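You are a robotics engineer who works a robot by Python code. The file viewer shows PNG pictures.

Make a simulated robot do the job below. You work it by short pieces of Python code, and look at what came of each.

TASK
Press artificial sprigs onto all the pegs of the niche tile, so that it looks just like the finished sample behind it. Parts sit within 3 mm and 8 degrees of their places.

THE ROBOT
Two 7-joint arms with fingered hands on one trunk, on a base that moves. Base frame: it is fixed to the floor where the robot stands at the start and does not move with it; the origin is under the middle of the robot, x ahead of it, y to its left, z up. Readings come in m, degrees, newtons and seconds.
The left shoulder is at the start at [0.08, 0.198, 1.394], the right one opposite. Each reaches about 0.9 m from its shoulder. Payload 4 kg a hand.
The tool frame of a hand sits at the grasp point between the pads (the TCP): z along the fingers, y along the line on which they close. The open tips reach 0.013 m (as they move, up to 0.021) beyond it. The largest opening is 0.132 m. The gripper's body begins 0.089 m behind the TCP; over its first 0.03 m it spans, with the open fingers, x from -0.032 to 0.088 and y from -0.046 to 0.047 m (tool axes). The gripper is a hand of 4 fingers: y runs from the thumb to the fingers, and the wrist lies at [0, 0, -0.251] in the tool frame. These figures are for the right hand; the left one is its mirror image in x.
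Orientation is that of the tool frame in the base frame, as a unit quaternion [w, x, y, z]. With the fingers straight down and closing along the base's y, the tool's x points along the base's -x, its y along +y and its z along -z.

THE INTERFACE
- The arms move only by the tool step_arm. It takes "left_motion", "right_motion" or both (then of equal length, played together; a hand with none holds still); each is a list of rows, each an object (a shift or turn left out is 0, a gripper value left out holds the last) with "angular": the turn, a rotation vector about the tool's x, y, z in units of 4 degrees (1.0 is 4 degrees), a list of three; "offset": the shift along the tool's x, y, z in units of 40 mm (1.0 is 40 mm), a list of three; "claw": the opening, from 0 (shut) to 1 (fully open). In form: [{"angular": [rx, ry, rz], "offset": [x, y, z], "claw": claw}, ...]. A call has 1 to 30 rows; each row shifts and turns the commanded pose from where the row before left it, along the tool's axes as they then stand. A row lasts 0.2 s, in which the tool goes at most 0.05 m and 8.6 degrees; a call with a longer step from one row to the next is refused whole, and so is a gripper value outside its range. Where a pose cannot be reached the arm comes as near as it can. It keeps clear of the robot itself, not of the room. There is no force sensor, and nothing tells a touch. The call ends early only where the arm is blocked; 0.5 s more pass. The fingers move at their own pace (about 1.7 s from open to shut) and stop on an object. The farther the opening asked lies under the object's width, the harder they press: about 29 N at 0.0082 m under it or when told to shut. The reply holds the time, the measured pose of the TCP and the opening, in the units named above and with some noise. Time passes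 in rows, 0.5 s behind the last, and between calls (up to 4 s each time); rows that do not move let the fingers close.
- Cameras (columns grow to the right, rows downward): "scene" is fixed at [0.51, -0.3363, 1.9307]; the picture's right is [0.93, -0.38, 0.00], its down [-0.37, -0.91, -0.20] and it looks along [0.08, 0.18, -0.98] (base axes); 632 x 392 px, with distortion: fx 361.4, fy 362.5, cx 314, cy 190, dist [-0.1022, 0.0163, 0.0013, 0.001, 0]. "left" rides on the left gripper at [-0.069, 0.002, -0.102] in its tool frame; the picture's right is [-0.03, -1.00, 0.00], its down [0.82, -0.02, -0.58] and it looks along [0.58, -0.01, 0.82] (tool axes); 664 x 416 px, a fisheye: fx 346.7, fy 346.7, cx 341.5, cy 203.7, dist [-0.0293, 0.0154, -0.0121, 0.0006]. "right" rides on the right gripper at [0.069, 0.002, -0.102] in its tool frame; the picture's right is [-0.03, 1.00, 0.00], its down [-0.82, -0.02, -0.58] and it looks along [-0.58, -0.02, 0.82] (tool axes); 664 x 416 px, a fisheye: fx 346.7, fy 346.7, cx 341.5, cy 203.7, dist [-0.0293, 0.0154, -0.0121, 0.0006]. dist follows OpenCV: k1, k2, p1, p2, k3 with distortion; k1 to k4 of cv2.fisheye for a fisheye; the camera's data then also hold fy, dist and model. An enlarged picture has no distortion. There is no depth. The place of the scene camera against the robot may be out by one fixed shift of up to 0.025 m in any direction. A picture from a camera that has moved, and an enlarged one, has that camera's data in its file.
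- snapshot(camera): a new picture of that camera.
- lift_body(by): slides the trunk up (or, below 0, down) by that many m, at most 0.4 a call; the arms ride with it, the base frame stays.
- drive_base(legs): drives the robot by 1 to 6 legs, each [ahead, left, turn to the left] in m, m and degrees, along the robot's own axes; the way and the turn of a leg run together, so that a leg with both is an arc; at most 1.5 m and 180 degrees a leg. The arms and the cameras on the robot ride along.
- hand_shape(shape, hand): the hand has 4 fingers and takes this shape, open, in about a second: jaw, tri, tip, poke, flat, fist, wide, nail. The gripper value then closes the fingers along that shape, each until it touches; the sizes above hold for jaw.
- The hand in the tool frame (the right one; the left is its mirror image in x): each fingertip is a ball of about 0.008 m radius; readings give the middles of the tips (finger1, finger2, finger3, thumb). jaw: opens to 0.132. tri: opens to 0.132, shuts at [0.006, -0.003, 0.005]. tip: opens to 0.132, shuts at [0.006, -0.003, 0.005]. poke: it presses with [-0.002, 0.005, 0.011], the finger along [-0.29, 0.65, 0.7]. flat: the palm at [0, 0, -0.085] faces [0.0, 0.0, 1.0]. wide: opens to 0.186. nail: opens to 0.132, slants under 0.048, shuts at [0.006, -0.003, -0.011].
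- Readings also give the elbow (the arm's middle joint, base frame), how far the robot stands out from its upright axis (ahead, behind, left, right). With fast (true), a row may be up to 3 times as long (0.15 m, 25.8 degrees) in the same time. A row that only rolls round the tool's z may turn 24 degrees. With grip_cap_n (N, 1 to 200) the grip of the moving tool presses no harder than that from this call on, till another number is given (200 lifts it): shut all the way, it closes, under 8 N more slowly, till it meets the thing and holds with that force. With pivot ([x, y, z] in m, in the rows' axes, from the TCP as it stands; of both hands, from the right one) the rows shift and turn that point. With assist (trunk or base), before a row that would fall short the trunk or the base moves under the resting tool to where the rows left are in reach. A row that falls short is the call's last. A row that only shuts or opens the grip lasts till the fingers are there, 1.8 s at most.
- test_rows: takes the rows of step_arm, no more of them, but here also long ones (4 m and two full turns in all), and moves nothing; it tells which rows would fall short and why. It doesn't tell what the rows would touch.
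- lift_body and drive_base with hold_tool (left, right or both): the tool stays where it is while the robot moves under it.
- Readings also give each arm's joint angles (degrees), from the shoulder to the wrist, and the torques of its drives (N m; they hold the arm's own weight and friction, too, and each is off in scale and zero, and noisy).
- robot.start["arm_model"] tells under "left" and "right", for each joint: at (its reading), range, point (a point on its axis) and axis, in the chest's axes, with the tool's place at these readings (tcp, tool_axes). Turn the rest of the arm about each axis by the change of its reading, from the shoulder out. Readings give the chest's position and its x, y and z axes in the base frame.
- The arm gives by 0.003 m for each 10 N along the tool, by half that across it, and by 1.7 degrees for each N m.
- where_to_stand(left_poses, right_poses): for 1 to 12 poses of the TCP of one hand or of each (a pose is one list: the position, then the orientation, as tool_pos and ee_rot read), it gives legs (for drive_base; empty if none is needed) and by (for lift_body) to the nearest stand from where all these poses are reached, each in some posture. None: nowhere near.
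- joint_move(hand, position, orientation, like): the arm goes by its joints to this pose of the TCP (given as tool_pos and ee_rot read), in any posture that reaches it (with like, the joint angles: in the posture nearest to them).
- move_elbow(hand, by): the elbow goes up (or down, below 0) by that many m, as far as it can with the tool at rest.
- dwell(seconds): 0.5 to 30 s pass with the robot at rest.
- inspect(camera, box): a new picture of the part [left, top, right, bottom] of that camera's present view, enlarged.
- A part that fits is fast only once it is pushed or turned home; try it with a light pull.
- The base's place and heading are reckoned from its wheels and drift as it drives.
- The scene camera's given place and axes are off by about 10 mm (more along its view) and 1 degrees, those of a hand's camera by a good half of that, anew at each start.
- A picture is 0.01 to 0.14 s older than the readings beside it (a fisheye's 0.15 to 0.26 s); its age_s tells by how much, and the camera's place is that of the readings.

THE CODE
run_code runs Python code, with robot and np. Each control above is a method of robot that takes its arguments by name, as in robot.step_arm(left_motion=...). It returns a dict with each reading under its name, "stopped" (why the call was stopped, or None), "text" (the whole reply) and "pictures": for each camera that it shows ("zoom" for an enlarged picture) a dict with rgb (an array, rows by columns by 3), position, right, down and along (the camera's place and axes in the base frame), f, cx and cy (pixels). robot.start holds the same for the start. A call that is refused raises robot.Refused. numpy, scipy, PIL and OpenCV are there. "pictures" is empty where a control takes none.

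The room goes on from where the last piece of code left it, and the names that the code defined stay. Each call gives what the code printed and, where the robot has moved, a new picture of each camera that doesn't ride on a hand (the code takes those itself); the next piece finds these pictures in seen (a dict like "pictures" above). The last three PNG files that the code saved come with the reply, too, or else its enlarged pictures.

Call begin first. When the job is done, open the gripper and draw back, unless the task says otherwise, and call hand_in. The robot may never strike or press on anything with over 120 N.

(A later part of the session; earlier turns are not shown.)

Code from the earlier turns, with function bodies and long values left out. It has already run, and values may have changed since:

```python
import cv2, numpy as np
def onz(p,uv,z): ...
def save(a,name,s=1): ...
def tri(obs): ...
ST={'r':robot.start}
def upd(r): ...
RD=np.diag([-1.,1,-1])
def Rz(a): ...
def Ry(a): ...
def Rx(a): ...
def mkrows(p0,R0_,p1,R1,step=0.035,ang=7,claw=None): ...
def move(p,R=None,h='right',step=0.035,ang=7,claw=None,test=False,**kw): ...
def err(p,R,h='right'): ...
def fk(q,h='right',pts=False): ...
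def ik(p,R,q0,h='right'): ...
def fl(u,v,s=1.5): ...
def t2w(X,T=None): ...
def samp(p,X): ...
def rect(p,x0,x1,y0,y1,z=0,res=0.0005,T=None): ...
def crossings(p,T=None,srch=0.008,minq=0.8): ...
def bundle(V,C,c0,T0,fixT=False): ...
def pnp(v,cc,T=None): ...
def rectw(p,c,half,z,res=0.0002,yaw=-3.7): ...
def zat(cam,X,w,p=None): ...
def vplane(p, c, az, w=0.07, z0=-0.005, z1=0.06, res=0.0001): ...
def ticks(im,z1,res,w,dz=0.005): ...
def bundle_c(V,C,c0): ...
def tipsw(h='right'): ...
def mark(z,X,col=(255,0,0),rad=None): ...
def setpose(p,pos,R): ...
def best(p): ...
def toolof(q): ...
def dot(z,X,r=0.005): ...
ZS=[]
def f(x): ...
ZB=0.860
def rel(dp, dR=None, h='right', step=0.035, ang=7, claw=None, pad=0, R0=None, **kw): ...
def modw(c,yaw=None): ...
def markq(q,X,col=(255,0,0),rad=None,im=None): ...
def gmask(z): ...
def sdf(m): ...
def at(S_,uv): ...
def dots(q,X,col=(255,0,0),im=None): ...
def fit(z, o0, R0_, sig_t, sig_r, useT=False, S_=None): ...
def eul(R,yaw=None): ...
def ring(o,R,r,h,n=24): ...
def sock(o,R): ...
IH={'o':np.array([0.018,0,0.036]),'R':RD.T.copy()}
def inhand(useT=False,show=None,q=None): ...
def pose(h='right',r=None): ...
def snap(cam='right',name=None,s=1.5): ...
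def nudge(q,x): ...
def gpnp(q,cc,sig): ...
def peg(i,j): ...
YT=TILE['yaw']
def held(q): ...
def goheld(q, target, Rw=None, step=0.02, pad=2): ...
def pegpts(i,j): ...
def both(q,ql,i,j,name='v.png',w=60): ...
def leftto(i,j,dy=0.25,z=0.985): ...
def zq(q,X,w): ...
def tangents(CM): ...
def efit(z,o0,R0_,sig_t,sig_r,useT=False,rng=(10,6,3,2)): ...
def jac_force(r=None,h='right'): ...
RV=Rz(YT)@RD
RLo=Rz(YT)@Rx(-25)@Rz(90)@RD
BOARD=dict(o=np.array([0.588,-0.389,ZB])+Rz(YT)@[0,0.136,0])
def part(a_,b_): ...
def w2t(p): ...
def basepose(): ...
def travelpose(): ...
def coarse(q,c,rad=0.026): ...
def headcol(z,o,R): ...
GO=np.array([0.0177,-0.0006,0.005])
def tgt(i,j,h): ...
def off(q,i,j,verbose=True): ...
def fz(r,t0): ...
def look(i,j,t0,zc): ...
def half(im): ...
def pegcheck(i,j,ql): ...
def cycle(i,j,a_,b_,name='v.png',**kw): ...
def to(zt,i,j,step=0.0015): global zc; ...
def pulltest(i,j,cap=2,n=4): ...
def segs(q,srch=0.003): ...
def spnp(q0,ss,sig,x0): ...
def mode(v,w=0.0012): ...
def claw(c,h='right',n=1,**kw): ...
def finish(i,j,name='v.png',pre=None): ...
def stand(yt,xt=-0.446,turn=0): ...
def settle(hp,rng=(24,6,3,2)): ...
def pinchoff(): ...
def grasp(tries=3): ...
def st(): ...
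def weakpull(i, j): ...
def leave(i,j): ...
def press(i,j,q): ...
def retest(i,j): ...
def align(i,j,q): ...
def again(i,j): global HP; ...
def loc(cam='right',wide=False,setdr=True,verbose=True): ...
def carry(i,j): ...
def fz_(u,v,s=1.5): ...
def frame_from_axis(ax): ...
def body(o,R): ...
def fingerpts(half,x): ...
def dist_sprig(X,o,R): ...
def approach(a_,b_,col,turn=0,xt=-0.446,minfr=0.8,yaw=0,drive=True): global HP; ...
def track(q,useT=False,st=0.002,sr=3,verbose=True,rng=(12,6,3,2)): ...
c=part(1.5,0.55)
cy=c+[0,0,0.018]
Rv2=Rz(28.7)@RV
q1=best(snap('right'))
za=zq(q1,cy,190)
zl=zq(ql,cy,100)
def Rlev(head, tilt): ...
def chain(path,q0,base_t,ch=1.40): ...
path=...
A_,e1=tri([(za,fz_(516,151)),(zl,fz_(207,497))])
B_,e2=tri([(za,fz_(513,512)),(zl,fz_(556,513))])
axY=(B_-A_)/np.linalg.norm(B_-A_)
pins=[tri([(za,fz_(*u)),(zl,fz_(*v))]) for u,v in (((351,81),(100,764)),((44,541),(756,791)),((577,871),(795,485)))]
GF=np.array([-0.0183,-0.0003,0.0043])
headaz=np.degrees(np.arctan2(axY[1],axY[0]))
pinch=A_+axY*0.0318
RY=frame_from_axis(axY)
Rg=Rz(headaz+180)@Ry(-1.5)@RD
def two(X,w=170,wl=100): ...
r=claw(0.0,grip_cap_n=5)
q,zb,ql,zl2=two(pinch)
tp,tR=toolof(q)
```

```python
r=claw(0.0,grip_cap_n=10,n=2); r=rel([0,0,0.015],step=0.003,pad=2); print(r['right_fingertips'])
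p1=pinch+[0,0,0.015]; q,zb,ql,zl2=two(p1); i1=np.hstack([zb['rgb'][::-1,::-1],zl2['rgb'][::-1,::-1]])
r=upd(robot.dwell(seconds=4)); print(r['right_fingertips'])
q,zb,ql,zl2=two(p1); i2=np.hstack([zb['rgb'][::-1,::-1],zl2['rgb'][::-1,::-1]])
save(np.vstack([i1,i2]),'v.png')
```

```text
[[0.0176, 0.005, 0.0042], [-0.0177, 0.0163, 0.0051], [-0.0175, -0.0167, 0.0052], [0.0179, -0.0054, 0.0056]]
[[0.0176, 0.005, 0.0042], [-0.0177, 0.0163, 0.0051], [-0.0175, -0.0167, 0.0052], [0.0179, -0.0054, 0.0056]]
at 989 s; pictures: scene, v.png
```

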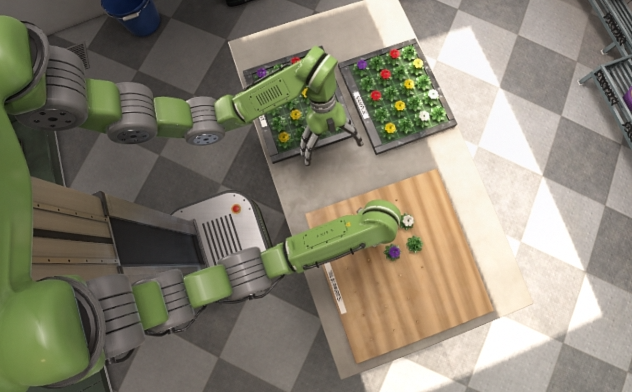

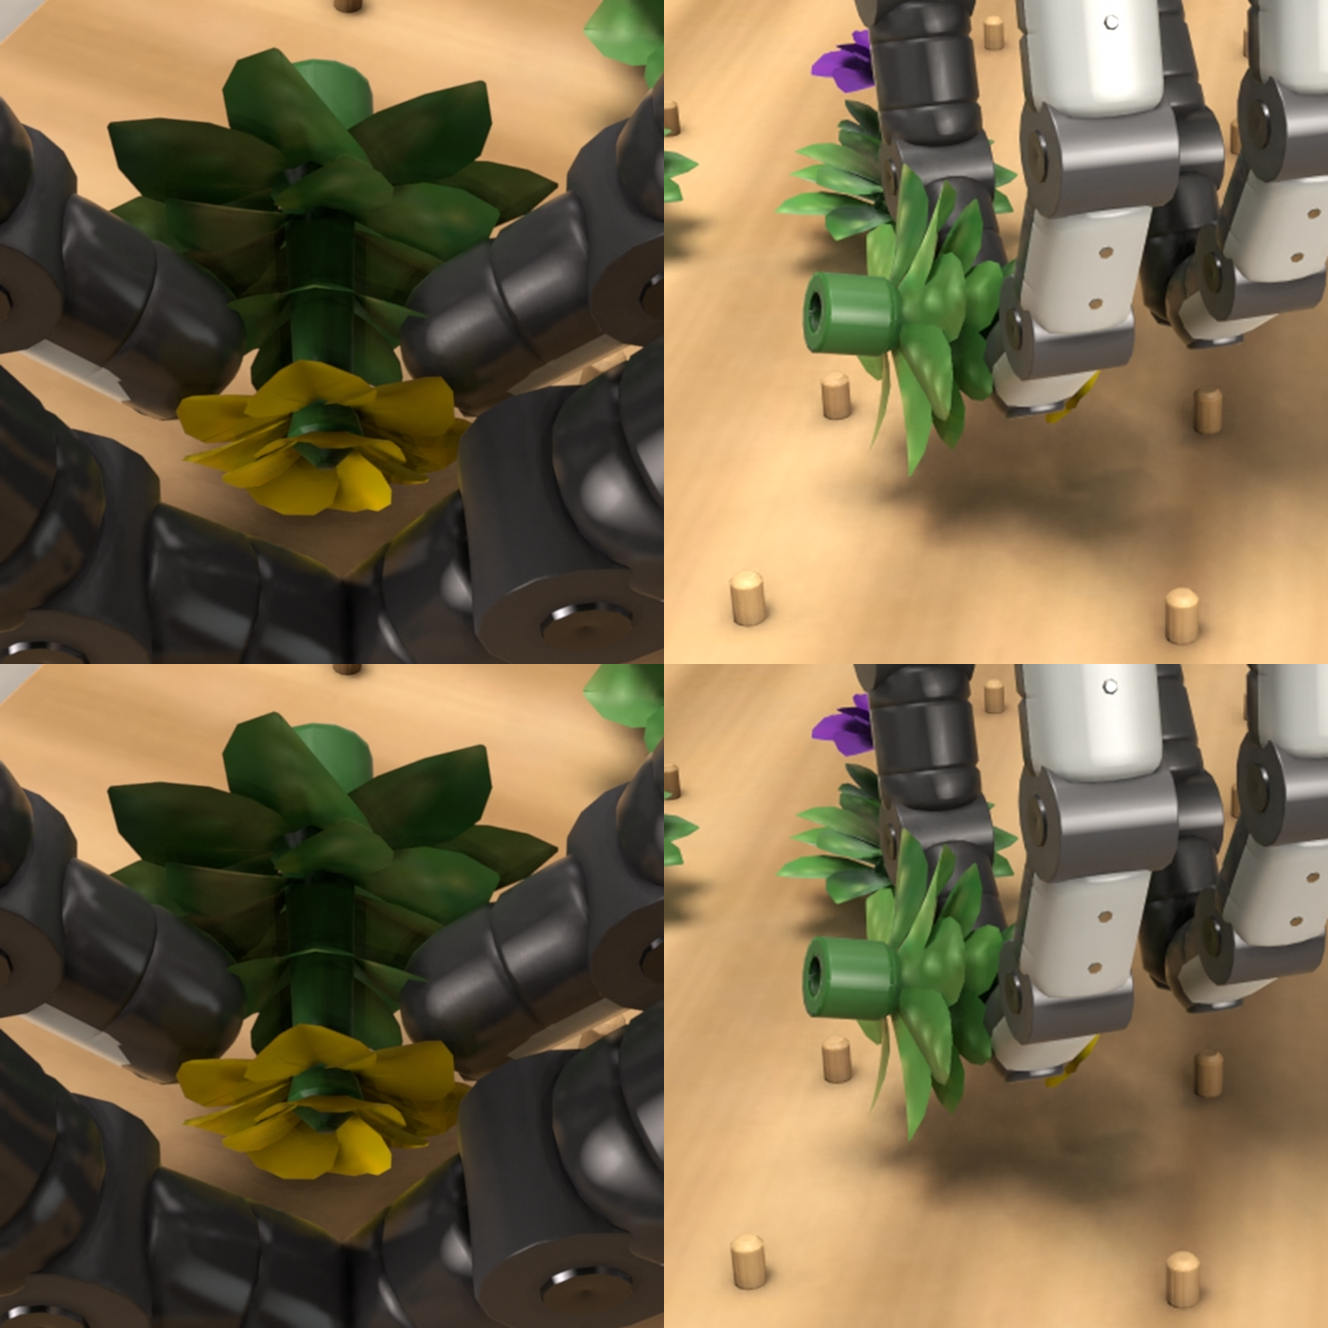

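```python
tp,tR=toolof(q); IY=dict(o=tR.T@(A_+[0,0,0.015]-tp),R=tR.T@RY); IY['o'][1]=-0.0003+IY['R'][1,2]*-0.031; print(IY['o'],IY['R'][:,2])
rel([0,0,0.06],step=0.01)
pl,Rl=pose('left'); move(pl+Rz(YT)@[0,0.2,0.02],Rl,h='left')
r=upd(robot.drive_base(legs=[[-0.09,-0.11,0.0]])); print(w2t(pose()[0]),w2t(basepose()[0]),r['right_fingertips'],r['chest position'])
def pathrows(poses,step=0.02,ang=4):
    p0,R0_=pose(); rows=[]
    for p_,R_ in poses: rows+=mkrows(p0,R0_,np.array(p_),R_,step,ang); p0,R0_=np.array(p_),R_
    return rows
def W(x,y,z): p_=t2w([x,y,0])[0]; p_[2]=z; return p_
PATH=[(W(0.06,-0.45,0.96),Rlev(h_,t_)) for h_,t_ in ((-90,0),(-85,30),(-60,55),(-35,75),(-10,90))]
print(robot.test_rows(right_motion=pathrows(PATH+[(W(0.05,-0.45,0.908),Rlev(-10,95))],0.2,40))['text'])
chain([((0.06,-0.45,0.96),R_) for _,R_ in PATH]+[((0.05,-0.45,0.908),Rlev(-10,95))],r['right_joint angles'],w2t(basepose()[0]),1.38)
```

```text
[-0.0491 -0.0001 -0.0018] [ 0.9774 -0.0069  0.2115]
[ 0.0425 -0.4431  0.0884] [-0.5366 -0.2525 -0.8671] [[0.0176, 0.005, 0.0042], [-0.0177, 0.0163, 0.0051], [-0.0175, -0.0167, 0.0052], [0.0179, -0.0054, 0.0056]] [-0.0711, -0.1433, 1.3824]
every row is in reach
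right fingertips at the last pose, as now bent (base frame): [[0.401, -0.543, 0.926], [0.399, -0.554, 0.89], [0.416, -0.527, 0.89], [0.408, -0.534, 0.926]]
[ 0.06 -0.45  0.96] 0.0 [  0.  16.  49.  38. 134. 129. -46.] elbow z 1.18 wrist z 1.21
[ 0.06 -0.45  0.96] 0.0 [-14.  17.  47.  32. 106. 124. -39.] elbow z 1.18 wrist z 1.18
[ 0.06 -0.45  0.96] 0.0 [-23.  -1.  49.  44.  93. 104. -38.] elbow z 1.13 wrist z 1.10
[ 0.06 -0.45  0.96] 0.0 [-23. -20.  46.  60.  86.  68. -22.] elbow z 1.09 wrist z 1.03
[ 0.06 -0.45  0.96] 0.0 [ -9. -25.  32.  69.  49.  27.  29.] elbow z 1.07 wrist z 0.96
[ 0.05 -0.45  0.91] 0.0 [ -9. -14.  19.  59.  23.  42.  49.] elbow z 1.05 wrist z 0.89
at 995 s; pictures: scene
```

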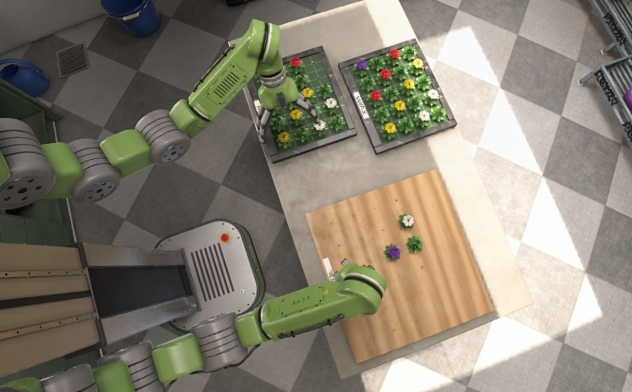

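```python
for p_,R_ in PATH:
    r=move(p_,R_,step=0.012,ang=3); t=r['right_fingertips']; print(r['right_joint angles'],t[1],t[2],r['right_elbow'],err(p_,R_)[0].round(1))
    assert t[1][1]-t[2][1]>0.027
upd(robot.dwell(seconds=0.5))
q=best(snap('right','r.png')); tp,tR=toolof(q)
leftp=W(0.06,-0.20,0.985); print(move(leftp,RLo,h='left',test=True).split('\n')[0])
move(leftp,RLo,h='left'); upd(robot.dwell(seconds=0.5))
o=tp+tR@IY['o']; R=tR@IY['R']; ql=best(snap('left','l.png')); zl=zq(ql,o+R[:,2]*0.025,110); save(dots(zl,body(o,R))[::-1,::-1],'v.png',1.3)
```

```text
[-0.3, 14.0, 50.3, 38.8, 133.3, 129.4, -46.8] [-0.0177, 0.0163, 0.0051] [-0.0175, -0.0167, 0.0052] [0.1245, -0.429, 1.1792] [ 2.2 -1.   1.3]
[-14.3, 14.0, 49.0, 34.2, 106.1, 125.3, -39.5] [-0.0177, 0.0163, 0.0051] [-0.0175, -0.0167, 0.0052] [0.1363, -0.3822, 1.1762] [ 0.9  1.4 -1.3]
[-23.7, -3.5, 50.6, 45.3, 92.8, 104.1, -38.7] [-0.0177, 0.0163, 0.0051] [-0.0175, -0.0167, 0.0052] [0.0676, -0.3499, 1.1261] [-0.3 -0.5 -0.8]
[-24.2, -21.6, 45.8, 60.8, 85.2, 69.2, -21.8] [-0.0177, 0.0163, 0.0051] [-0.0186, -0.015, 0.0051] [-0.0295, -0.3517, 1.0872] [-2.5 -1.5 -0.1]
[-9.5, -22.9, 25.6, 74.9, 50.8, 26.3, 27.8] [-0.0177, 0.0163, 0.0051] [-0.0186, -0.015, 0.0051] [-0.0894, -0.3507, 1.0642] [ 0.3  0.2 -0.1]
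every row is in reach
at 1015 s; pictures: scene, r.png, l.png, v.png
```

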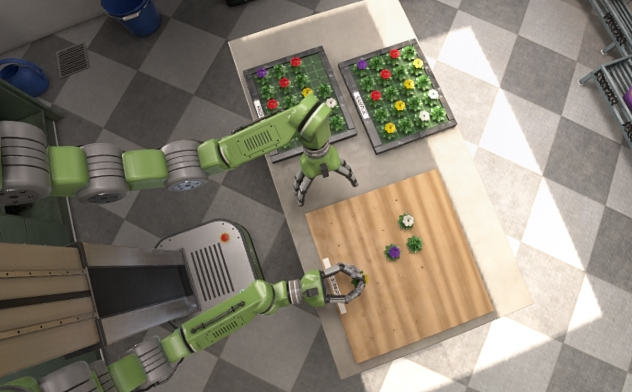

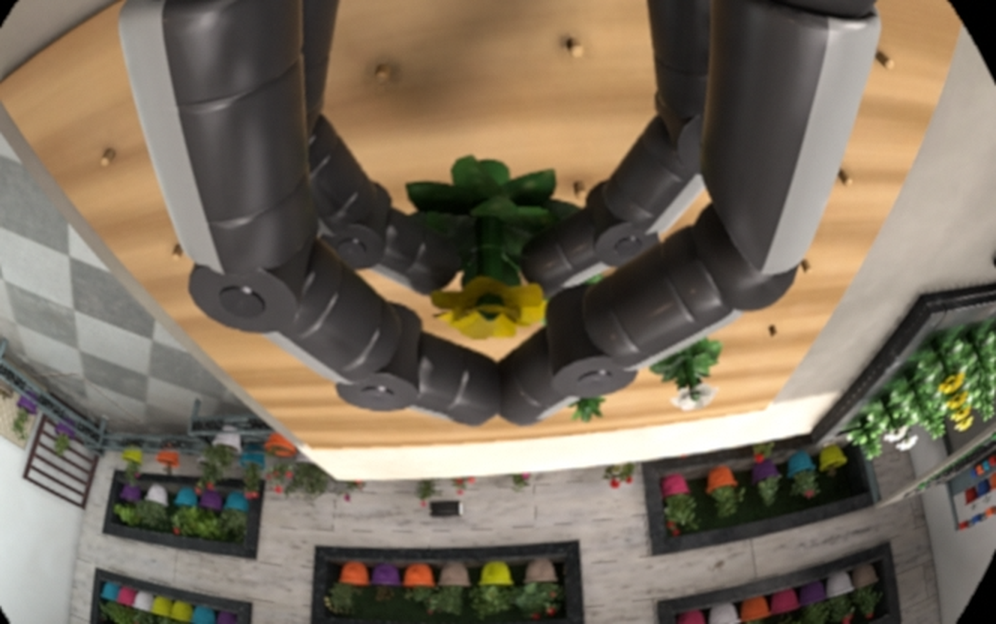

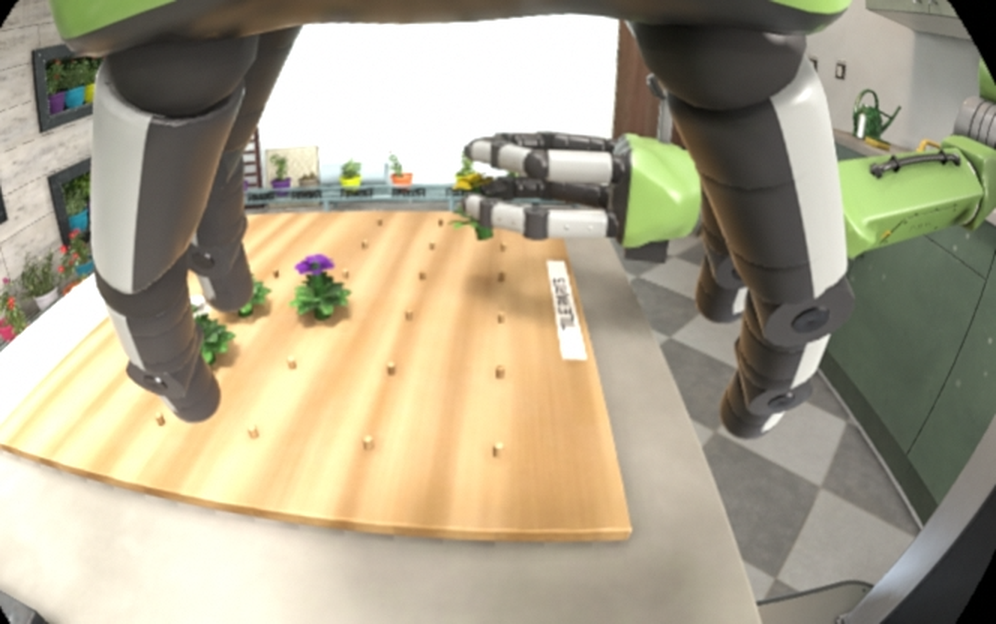

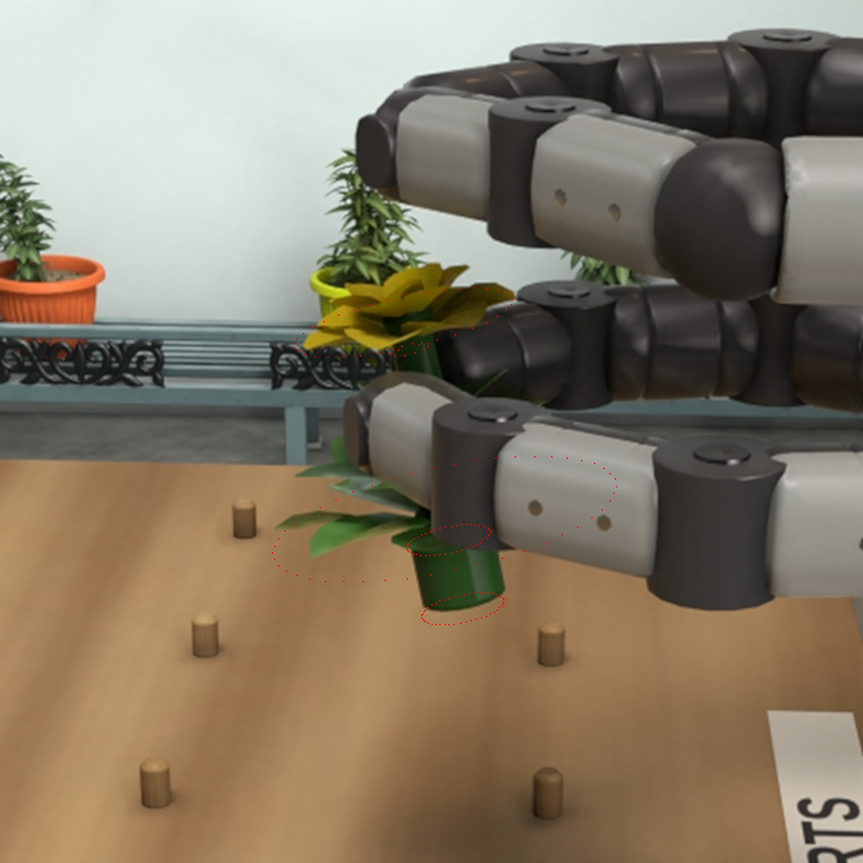

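```python
def pintop(q,X,w=60):
    z=zq(q,X,w); return z
pr=onz(q,[fl(381,70)],ZB+0.006)[0]; print(w2t(pr))
zp=zq(q,pr,70); zpl=zq(ql,pr,40); save(np.hstack([markq(zp,[pr+[0,0,0.001]])[::-1,::-1],markq(zpl,[pr+[0,0,0.001]])[::-1,::-1]]),'v1.png')
Rn=Rlev(-10,95); tp,tR=toolof(q); goal=np.array([pr[0],pr[1],ZB+0.007+0.025])-Rn@IY['o']
print(move(goal,Rn,test=True))
rel(goal-tp,dR=Rn@tR.T,step=0.008,ang=2,R0=tR,pad=2)
q=best(snap('right')); tp,tR=toolof(q); o=tp+tR@IY['o']; R=tR@IY['R']; ql=best(snap('left'))
zr=zq(q,o,170); zl=zq(ql,o,70); zw=zq(ql,o+Rz(YT)@[-0.09,0,0.01],260)
save(np.hstack([markq(zr,[pr+[0,0,0.001]],(0,0,255),im=dots(zr,body(o,R))),markq(zl,[pr+[0,0,0.001]],(0,0,255),im=dots(zl,body(o,R)))[::-1,::-1]]),'v2.png'); save(zw['rgb'][::-1,::-1],'v3.png',1.3)
print(ST['r']['right_joint angles'],ST['r']['right_elbow'])
```

```text
[ 0.0431 -0.4827 -0.0011]
every row is in reach
right fingertips at the last pose, as now bent (base frame): [[0.381, -0.567, 0.96], [0.379, -0.579, 0.924], [0.395, -0.552, 0.924], [0.388, -0.558, 0.96]]
[-3.6, -18.5, 13.2, 77.6, 24.0, 30.4, 51.8] [-0.1017, -0.3455, 1.0494]
at 1018 s; pictures: scene, v1.png, v2.png, v3.png
```

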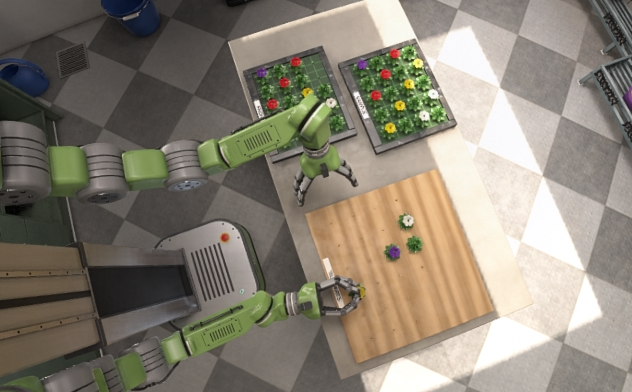

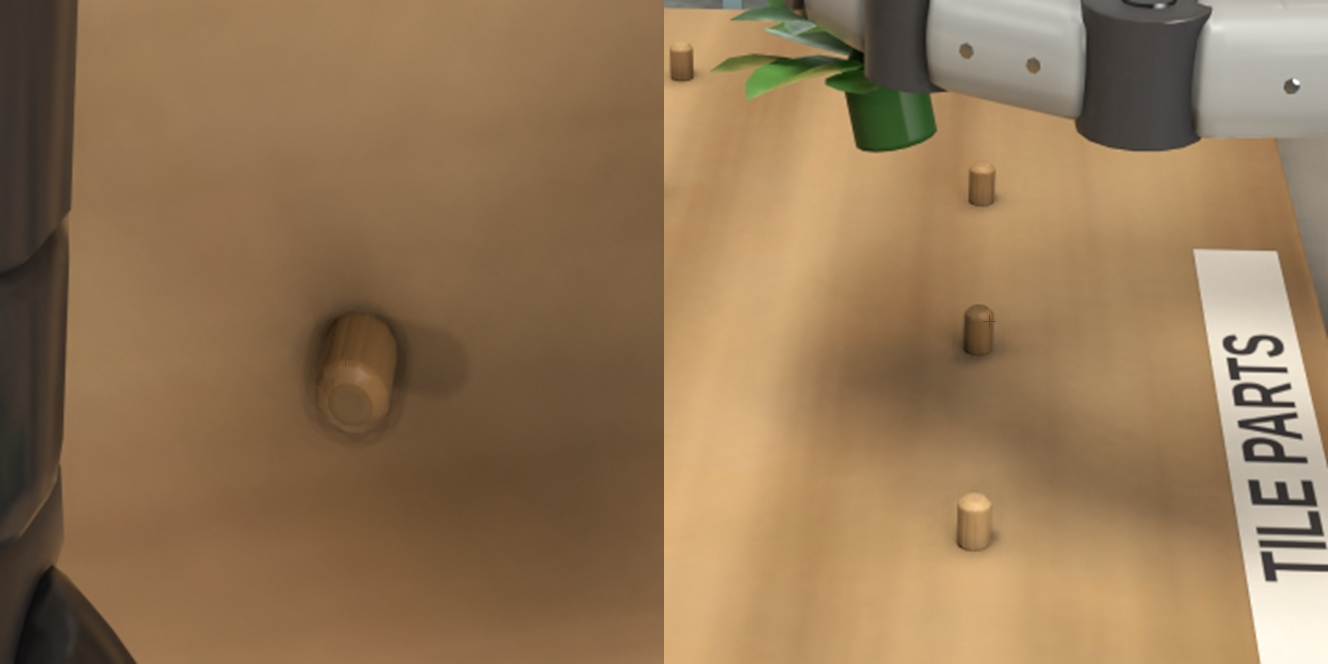

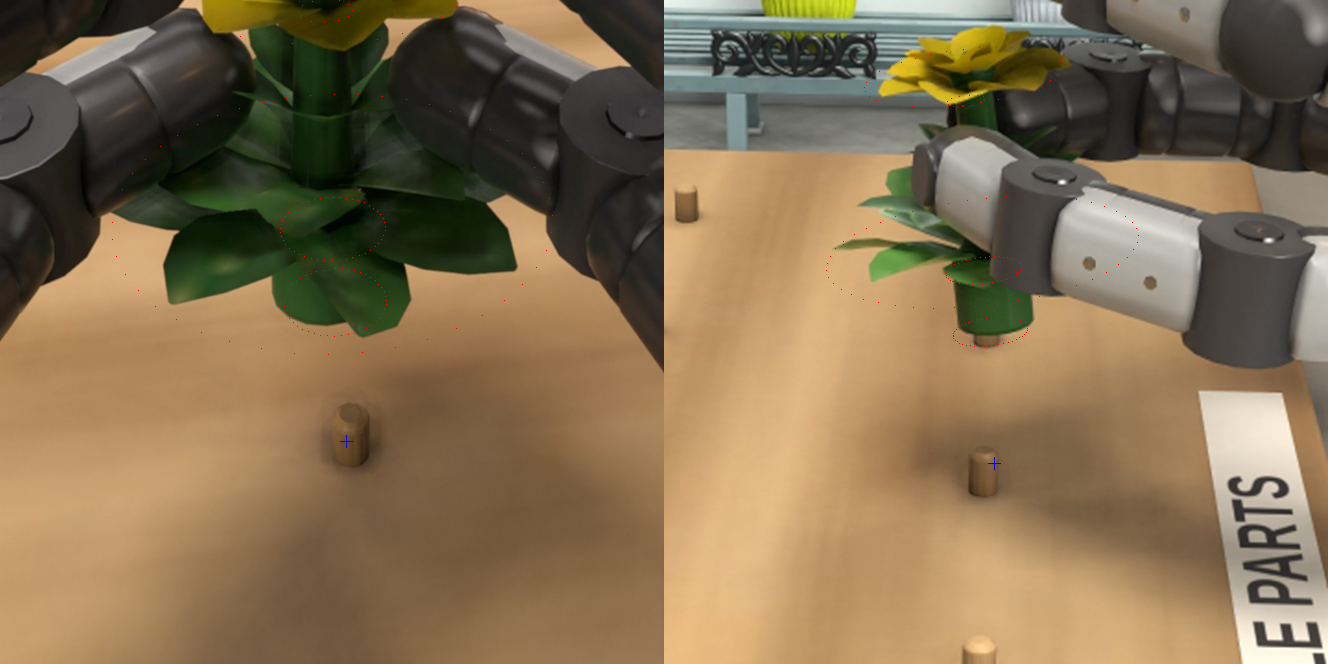

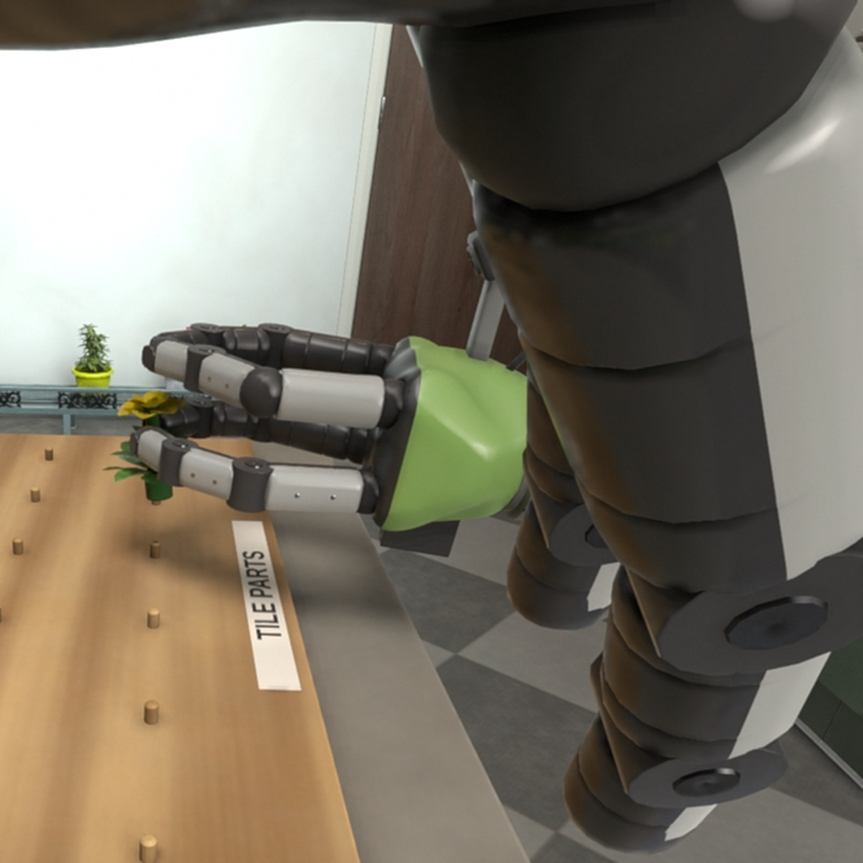

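```python
f1=lambda u,v:[663-u,663-v]
pt,e1=tri([(zr,[350,412]),(zl,f1(319,451))]); so,e2=tri([(zr,[326,290]),(zl,f1(331.5,325))]); print(pt,pt[2]-ZB,e1,so,e2,(so-o)*1000,(pt-so)*1000)
IY['o']=tR.T@(so-tp)
d=pt-so+[0,0,0.003]; rel([d[0],d[1],-0.006],step=0.004); rel([0,0,d[2]+0.006],step=0.004,pad=2)
q=best(snap('right')); tp,tR=toolof(q); o=tp+tR@IY['o']; R=tR@IY['R']; ql=best(snap('left')); print((o-pt)*1000)
zr=zq(q,o,110); zl=zq(ql,o,45)
save(np.hstack([markq(zr,[pt],(0,0,255),im=dots(zr,sock(o,R))),markq(zl,[pt],(0,0,255),im=dots(zl,sock(o,R)))[::-1,::-1]]),'v.png')
```

```text
[ 0.5797 -0.456   0.8691] 0.009096747079803347 [0.0004144397734145936, 0.0004144397734146397] [ 0.5785 -0.4529  0.8939] [0.00045141290978374405, 0.0004514129097837373] [-0.5101  1.2675  2.0276] [  1.1653  -3.0858 -24.7846]
[-0.0567  0.3823  3.6847]
at 1020 s; pictures: scene, v.png
```

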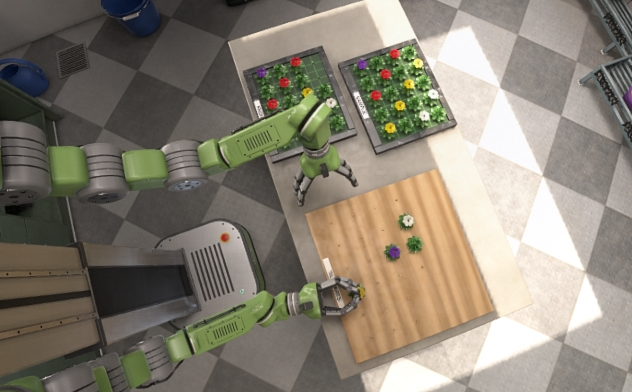

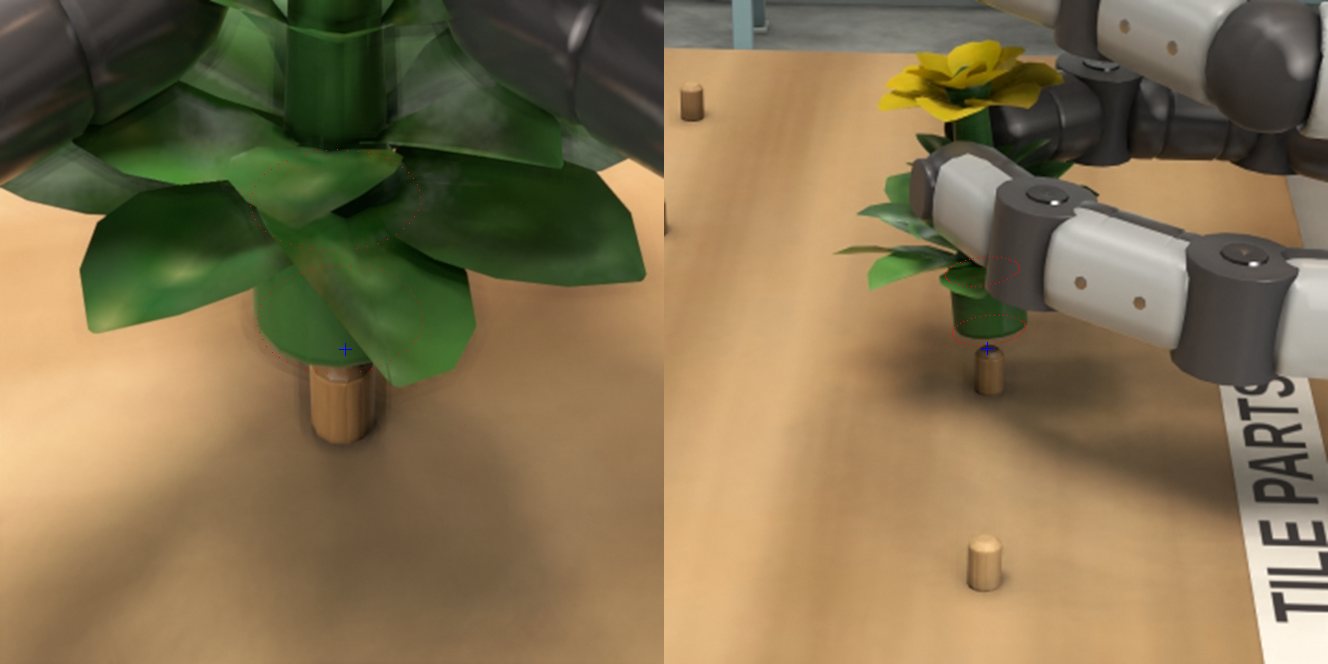

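```python
ims=[]; dn=-(R[:,2]+[0,0,1.]); dn/=np.linalg.norm(dn)
for d in (np.array([0,0,-0.007]),dn*0.003):
    r=rel(d,step=0.0015,pad=2); print(r['right_fingertips'],r['right_joint torques'])
    q=best(snap('right')); tp,tR=toolof(q); o=tp+tR@IY['o']; R=tR@IY['R']; ql=best(snap('left')); print((o-pt)*1000)
    zr=zq(q,o,110); zl=zq(ql,pt,45)
    ims.append(np.hstack([dots(zr,sock(o,R)),dots(zl,sock(o,R))[::-1,::-1]]))
save(np.vstack(ims),'v.png',0.85)
```

```text
[[0.0176, 0.005, 0.0042], [-0.0181, 0.0153, 0.0048], [-0.0186, -0.015, 0.0051], [0.0179, -0.0054, 0.0056]] [-1.1, 4.89, 9.33, 5.49, -0.26, 0.69, -0.07]
[-0.3208 -0.3506 -2.4865]
[[0.0176, 0.005, 0.0042], [-0.0181, 0.0153, 0.0048], [-0.0186, -0.015, 0.0051], [0.0179, -0.0054, 0.0056]] [-1.51, 4.84, 9.22, 5.73, -0.25, 0.81, -0.09]
[-0.6367 -0.088  -7.1335]
at 1022 s; pictures: scene, v.png
```

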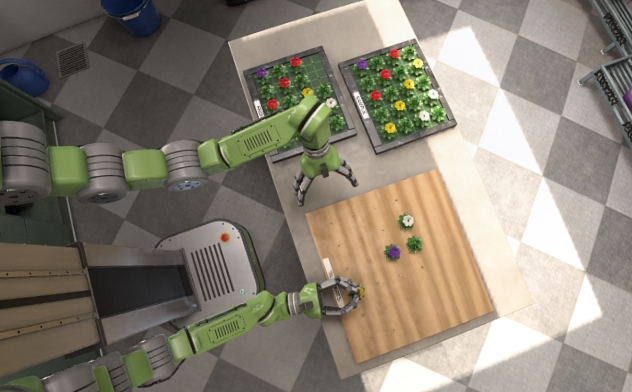

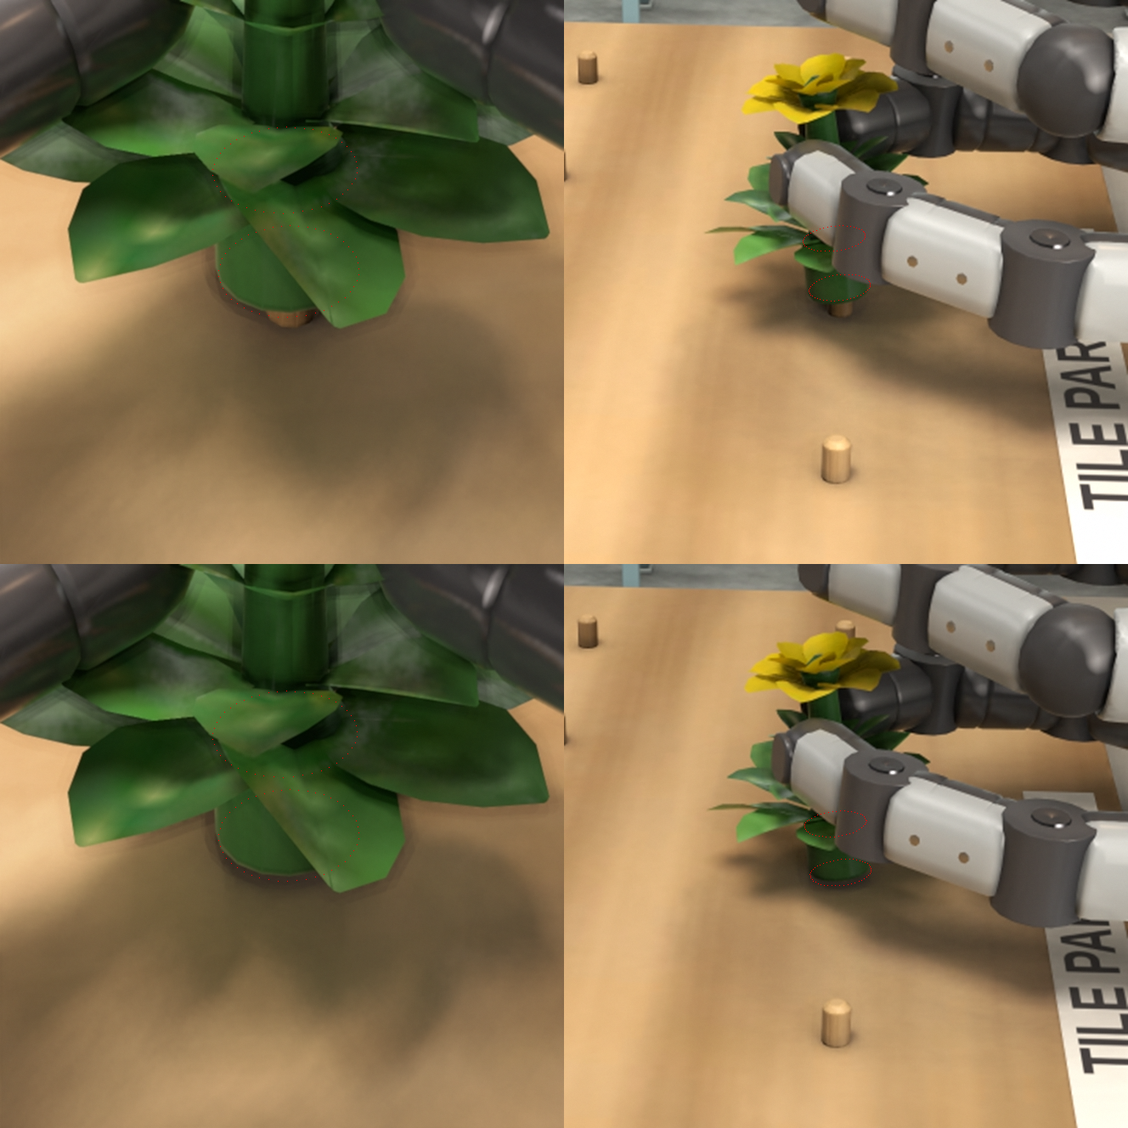

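```python
claw(0.03/0.132,grip_cap_n=6); claw(0.062/0.132)
rel([0,0,0.06],step=0.01,pad=1)
ql=best(snap('left')); zl=zq(ql,pt+[0,0,0.015],45); save(zl['rgb'][::-1,::-1],'v1.png')
pl,Rl=pose('left'); move(pl+Rz(YT)@[0,0.2,0.01],Rl,h='left')
for h_,t_ in ((-10,90),(-35,75),(-60,55),(-85,30),(-90,0),(-180,0)):
    r=move(W(0.04,-0.47,0.99),Rlev(h_,t_),step=0.02,ang=5)
print(r['right_joint angles'],err(W(0.04,-0.47,0.99),RV))
stand(-0.483)
cyl=np.array([pt[0],pt[1],ZB]); claw(0.037/0.132,grip_cap_n=15)
move(cyl+Rz(YT)@[-0.04,0,0.085]-RV@GO,RV,step=0.03); upd(robot.dwell(seconds=0.5))
q=best(snap('right')); z=zq(q,cyl+[0,0,0.022],150); save(np.hstack([z['rgb'][::-1,::-1],ZS[0]['rgb'][::-1,::-1]]),'v2.png')
```

```text
[2.1, 11.8, 47.1, 54.2, 119.4, 148.7, 27.0] (array([ 0.1464,  0.0571, -0.7   ]), array([0.1   , 0.1276, 0.1311]))
base [-0.44  -0.296] 0.1 chest 1.3781
at 1047 s; pictures: scene, v1.png, v2.png
```

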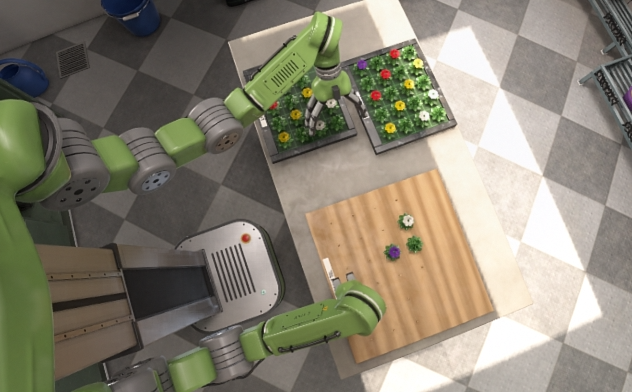

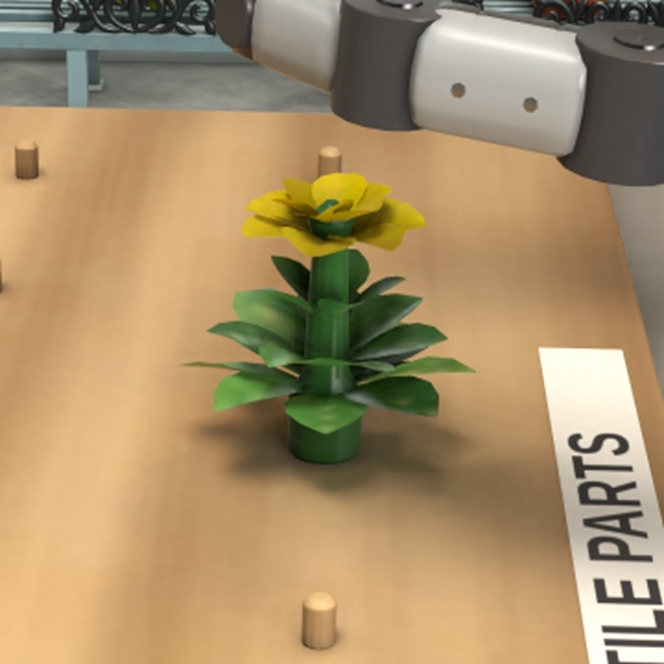

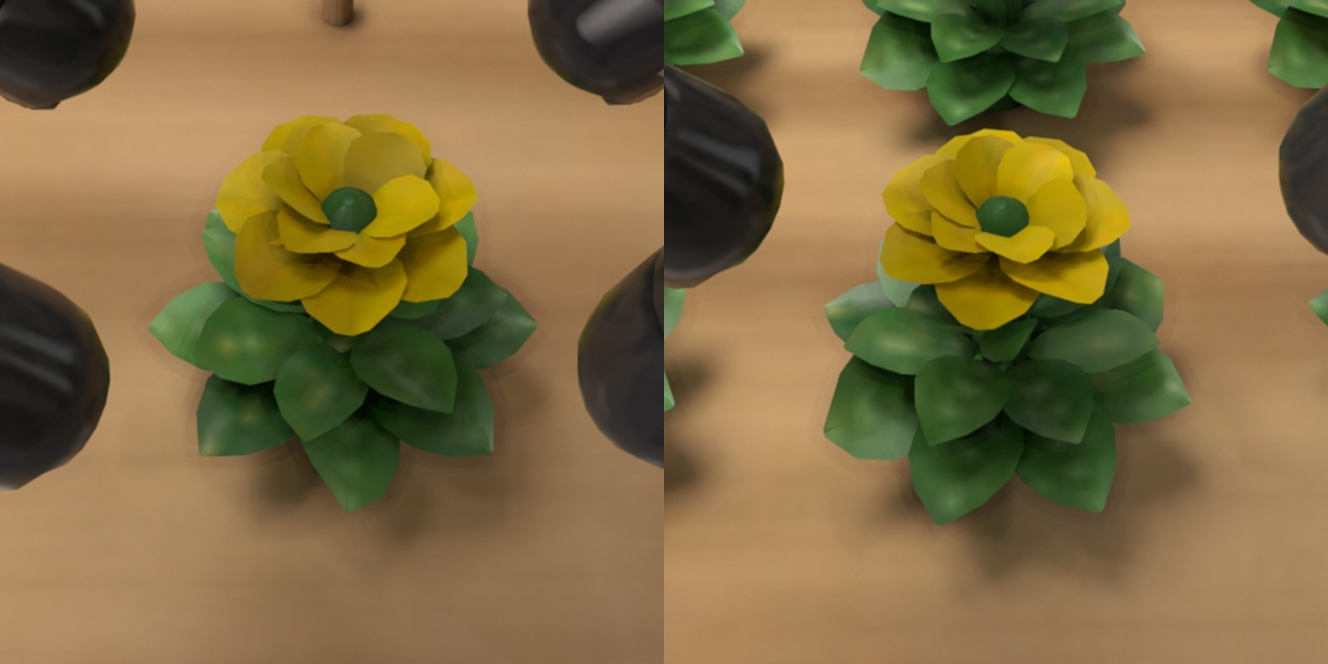

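```python
c=onz(z,[dot(z,cyl+[0,0,0.0427],0.012)],ZB+0.0427)[0]; c[2]=ZB; print((c-cyl)*1000); cyl=c
def tryyaws(z,view):
    out=[]
    for k in range(8):
        yw=(18+45*k+180)%360-180
        if abs((yw-view+180)%360-180)>50: continue
        o,R,m,fr=efit(z,cyl,Rz(YT+yw),[.002,.002,.0008],[1,1,3],True,(14,6,3,2)); out.append((round(fr,2),round(m,2),yw,round(float(eul(R,YT+yw)[2]),1)))
    print(view,out)
tryyaws(z,0); VZ={0:z}
for yw in (90,-90,-170):
    R_=Rz(yw)@RV
    if yw==-90: move(cyl+[0,0,0.085]-RV@GO,RV,ang=7)
    t=move(cyl+Rz(YT+yw)@[-0.04,0,0.085]-R_@GO,R_,test=True)
    if not t.startswith('every'): print(yw,t.split('\n')[0]); continue
    move(cyl+Rz(YT+yw)@[-0.04,0,0.085]-R_@GO,R_); upd(robot.dwell(seconds=0.5)); q=best(snap('right')); z=zq(q,cyl+[0,0,0.022],150); VZ[yw]=z; tryyaws(z,yw)
ims=[v['rgb'][::-1,::-1] for v in VZ.values()]
while len(ims)<4: ims.append(ims[0]*0)
save(np.vstack([np.hstack(ims[:2]),np.hstack(ims[2:])]),'v.png',0.8); print(ST['r']['right_joint angles'])
```

```text
[ 2.8696 -2.6284  0.    ]
0 [(0.58, 0.73, 18, -0.5), (0.6, 0.68, -27, -1.0)]
90 [(0.99, 0.24, 63, -0.4), (0.69, 0.74, 108, 0.8)]
-90 [(0.62, 0.75, -117, -1.4), (0.64, 0.67, -72, 0.8)]
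-170 right hand would fall short: row 11, 12 (row 11: joint 6, 7 at its end (1 is at the shoulder); short by 0.002 m and 7.0 degrees; another posture of the arm reaches the last pose; with assist the robot looks for a place from which the rows are in reach)
[-3.5, -4.5, 41.7, 77.4, 116.4, 152.2, 119.6]
at 1058 s; pictures: scene, v.png
```

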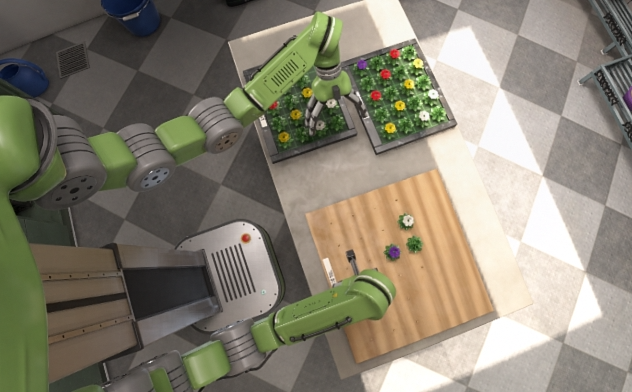

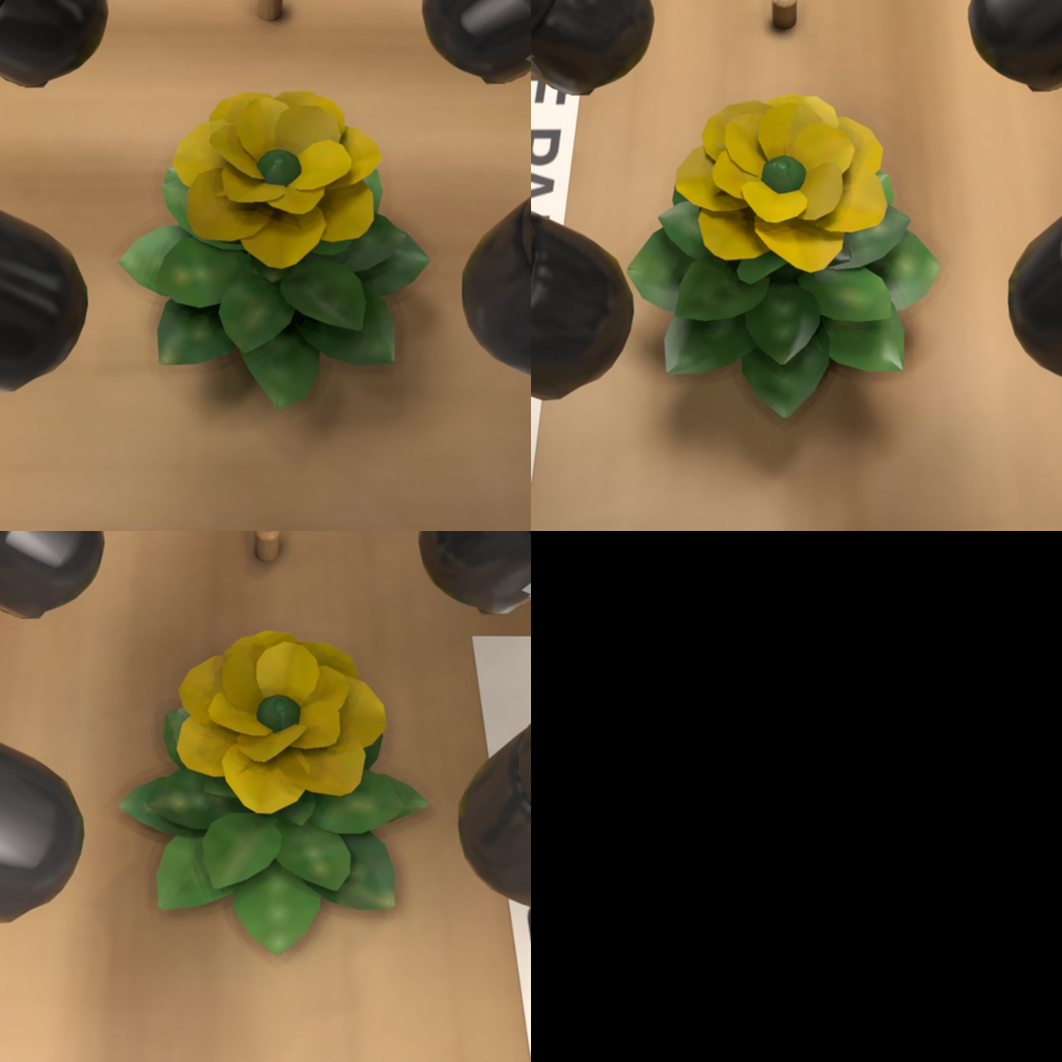

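```python
move(cyl+[0,0,0.085]-RV@GO,RV,ang=7); Rg=Rz(62.6)@RV; HP=0.0318
move(cyl+Rz(YT+62.6)@[-0.04,0,0.085]-Rg@GO,Rg); upd(robot.dwell(seconds=0.5)); q=best(snap('right')); z=zq(q,cyl+[0,0,0.022],150)
o,R,m,fr=efit(z,cyl,Rz(YT+62.6),[.003,.003,.0008],[1,1,3],False,(20,6,3,2)); print((o-cyl)*1000,eul(R,YT+62.6),m,fr); assert fr>0.9
BOARD['o'][:2]+=(o-part(0,3))[:2]
tp,tR=toolof(q); rel(o+[0,0,0.066]-Rg@GO-tp,dR=Rg@tR.T,step=0.02,ang=4,R0=tR); rel([0,0,HP+0.001-0.066],step=0.008,pad=2)
IH['R']=Rg.T@R; IH['o']=GO-IH['R']@[0,0,HP]; im=settle(HP); g=grasp(); save(np.hstack([im,g]),'v.png')
```

```text
[-0.8078  0.8701 -0.1607] [0.1546 0.5427 0.0562] 0.24665438367087572 0.9895833333333334
  pinch off [-0.42 -0.31 -1.33] fit 1.00
  pinch off [-0.63  0.66 -0.36] fit 1.00
  pinch off [ 0.15  0.53 -0.14] fit 1.00
  track: o [17.85 -1.81 36.21] rot [-0.6  2.2 -2.2] fit 0.99
  tips [0.018, 0.016, 0.0048] [0.0175, -0.0175, 0.0057] axis off pinch -0.6
  track: o [17.71 -2.05 36.05] rot [-1.2  2.5 -2.4] fit 0.99
  height over board 12.8 axis off pinch -0.8
at 1071 s; pictures: scene, v.png
```

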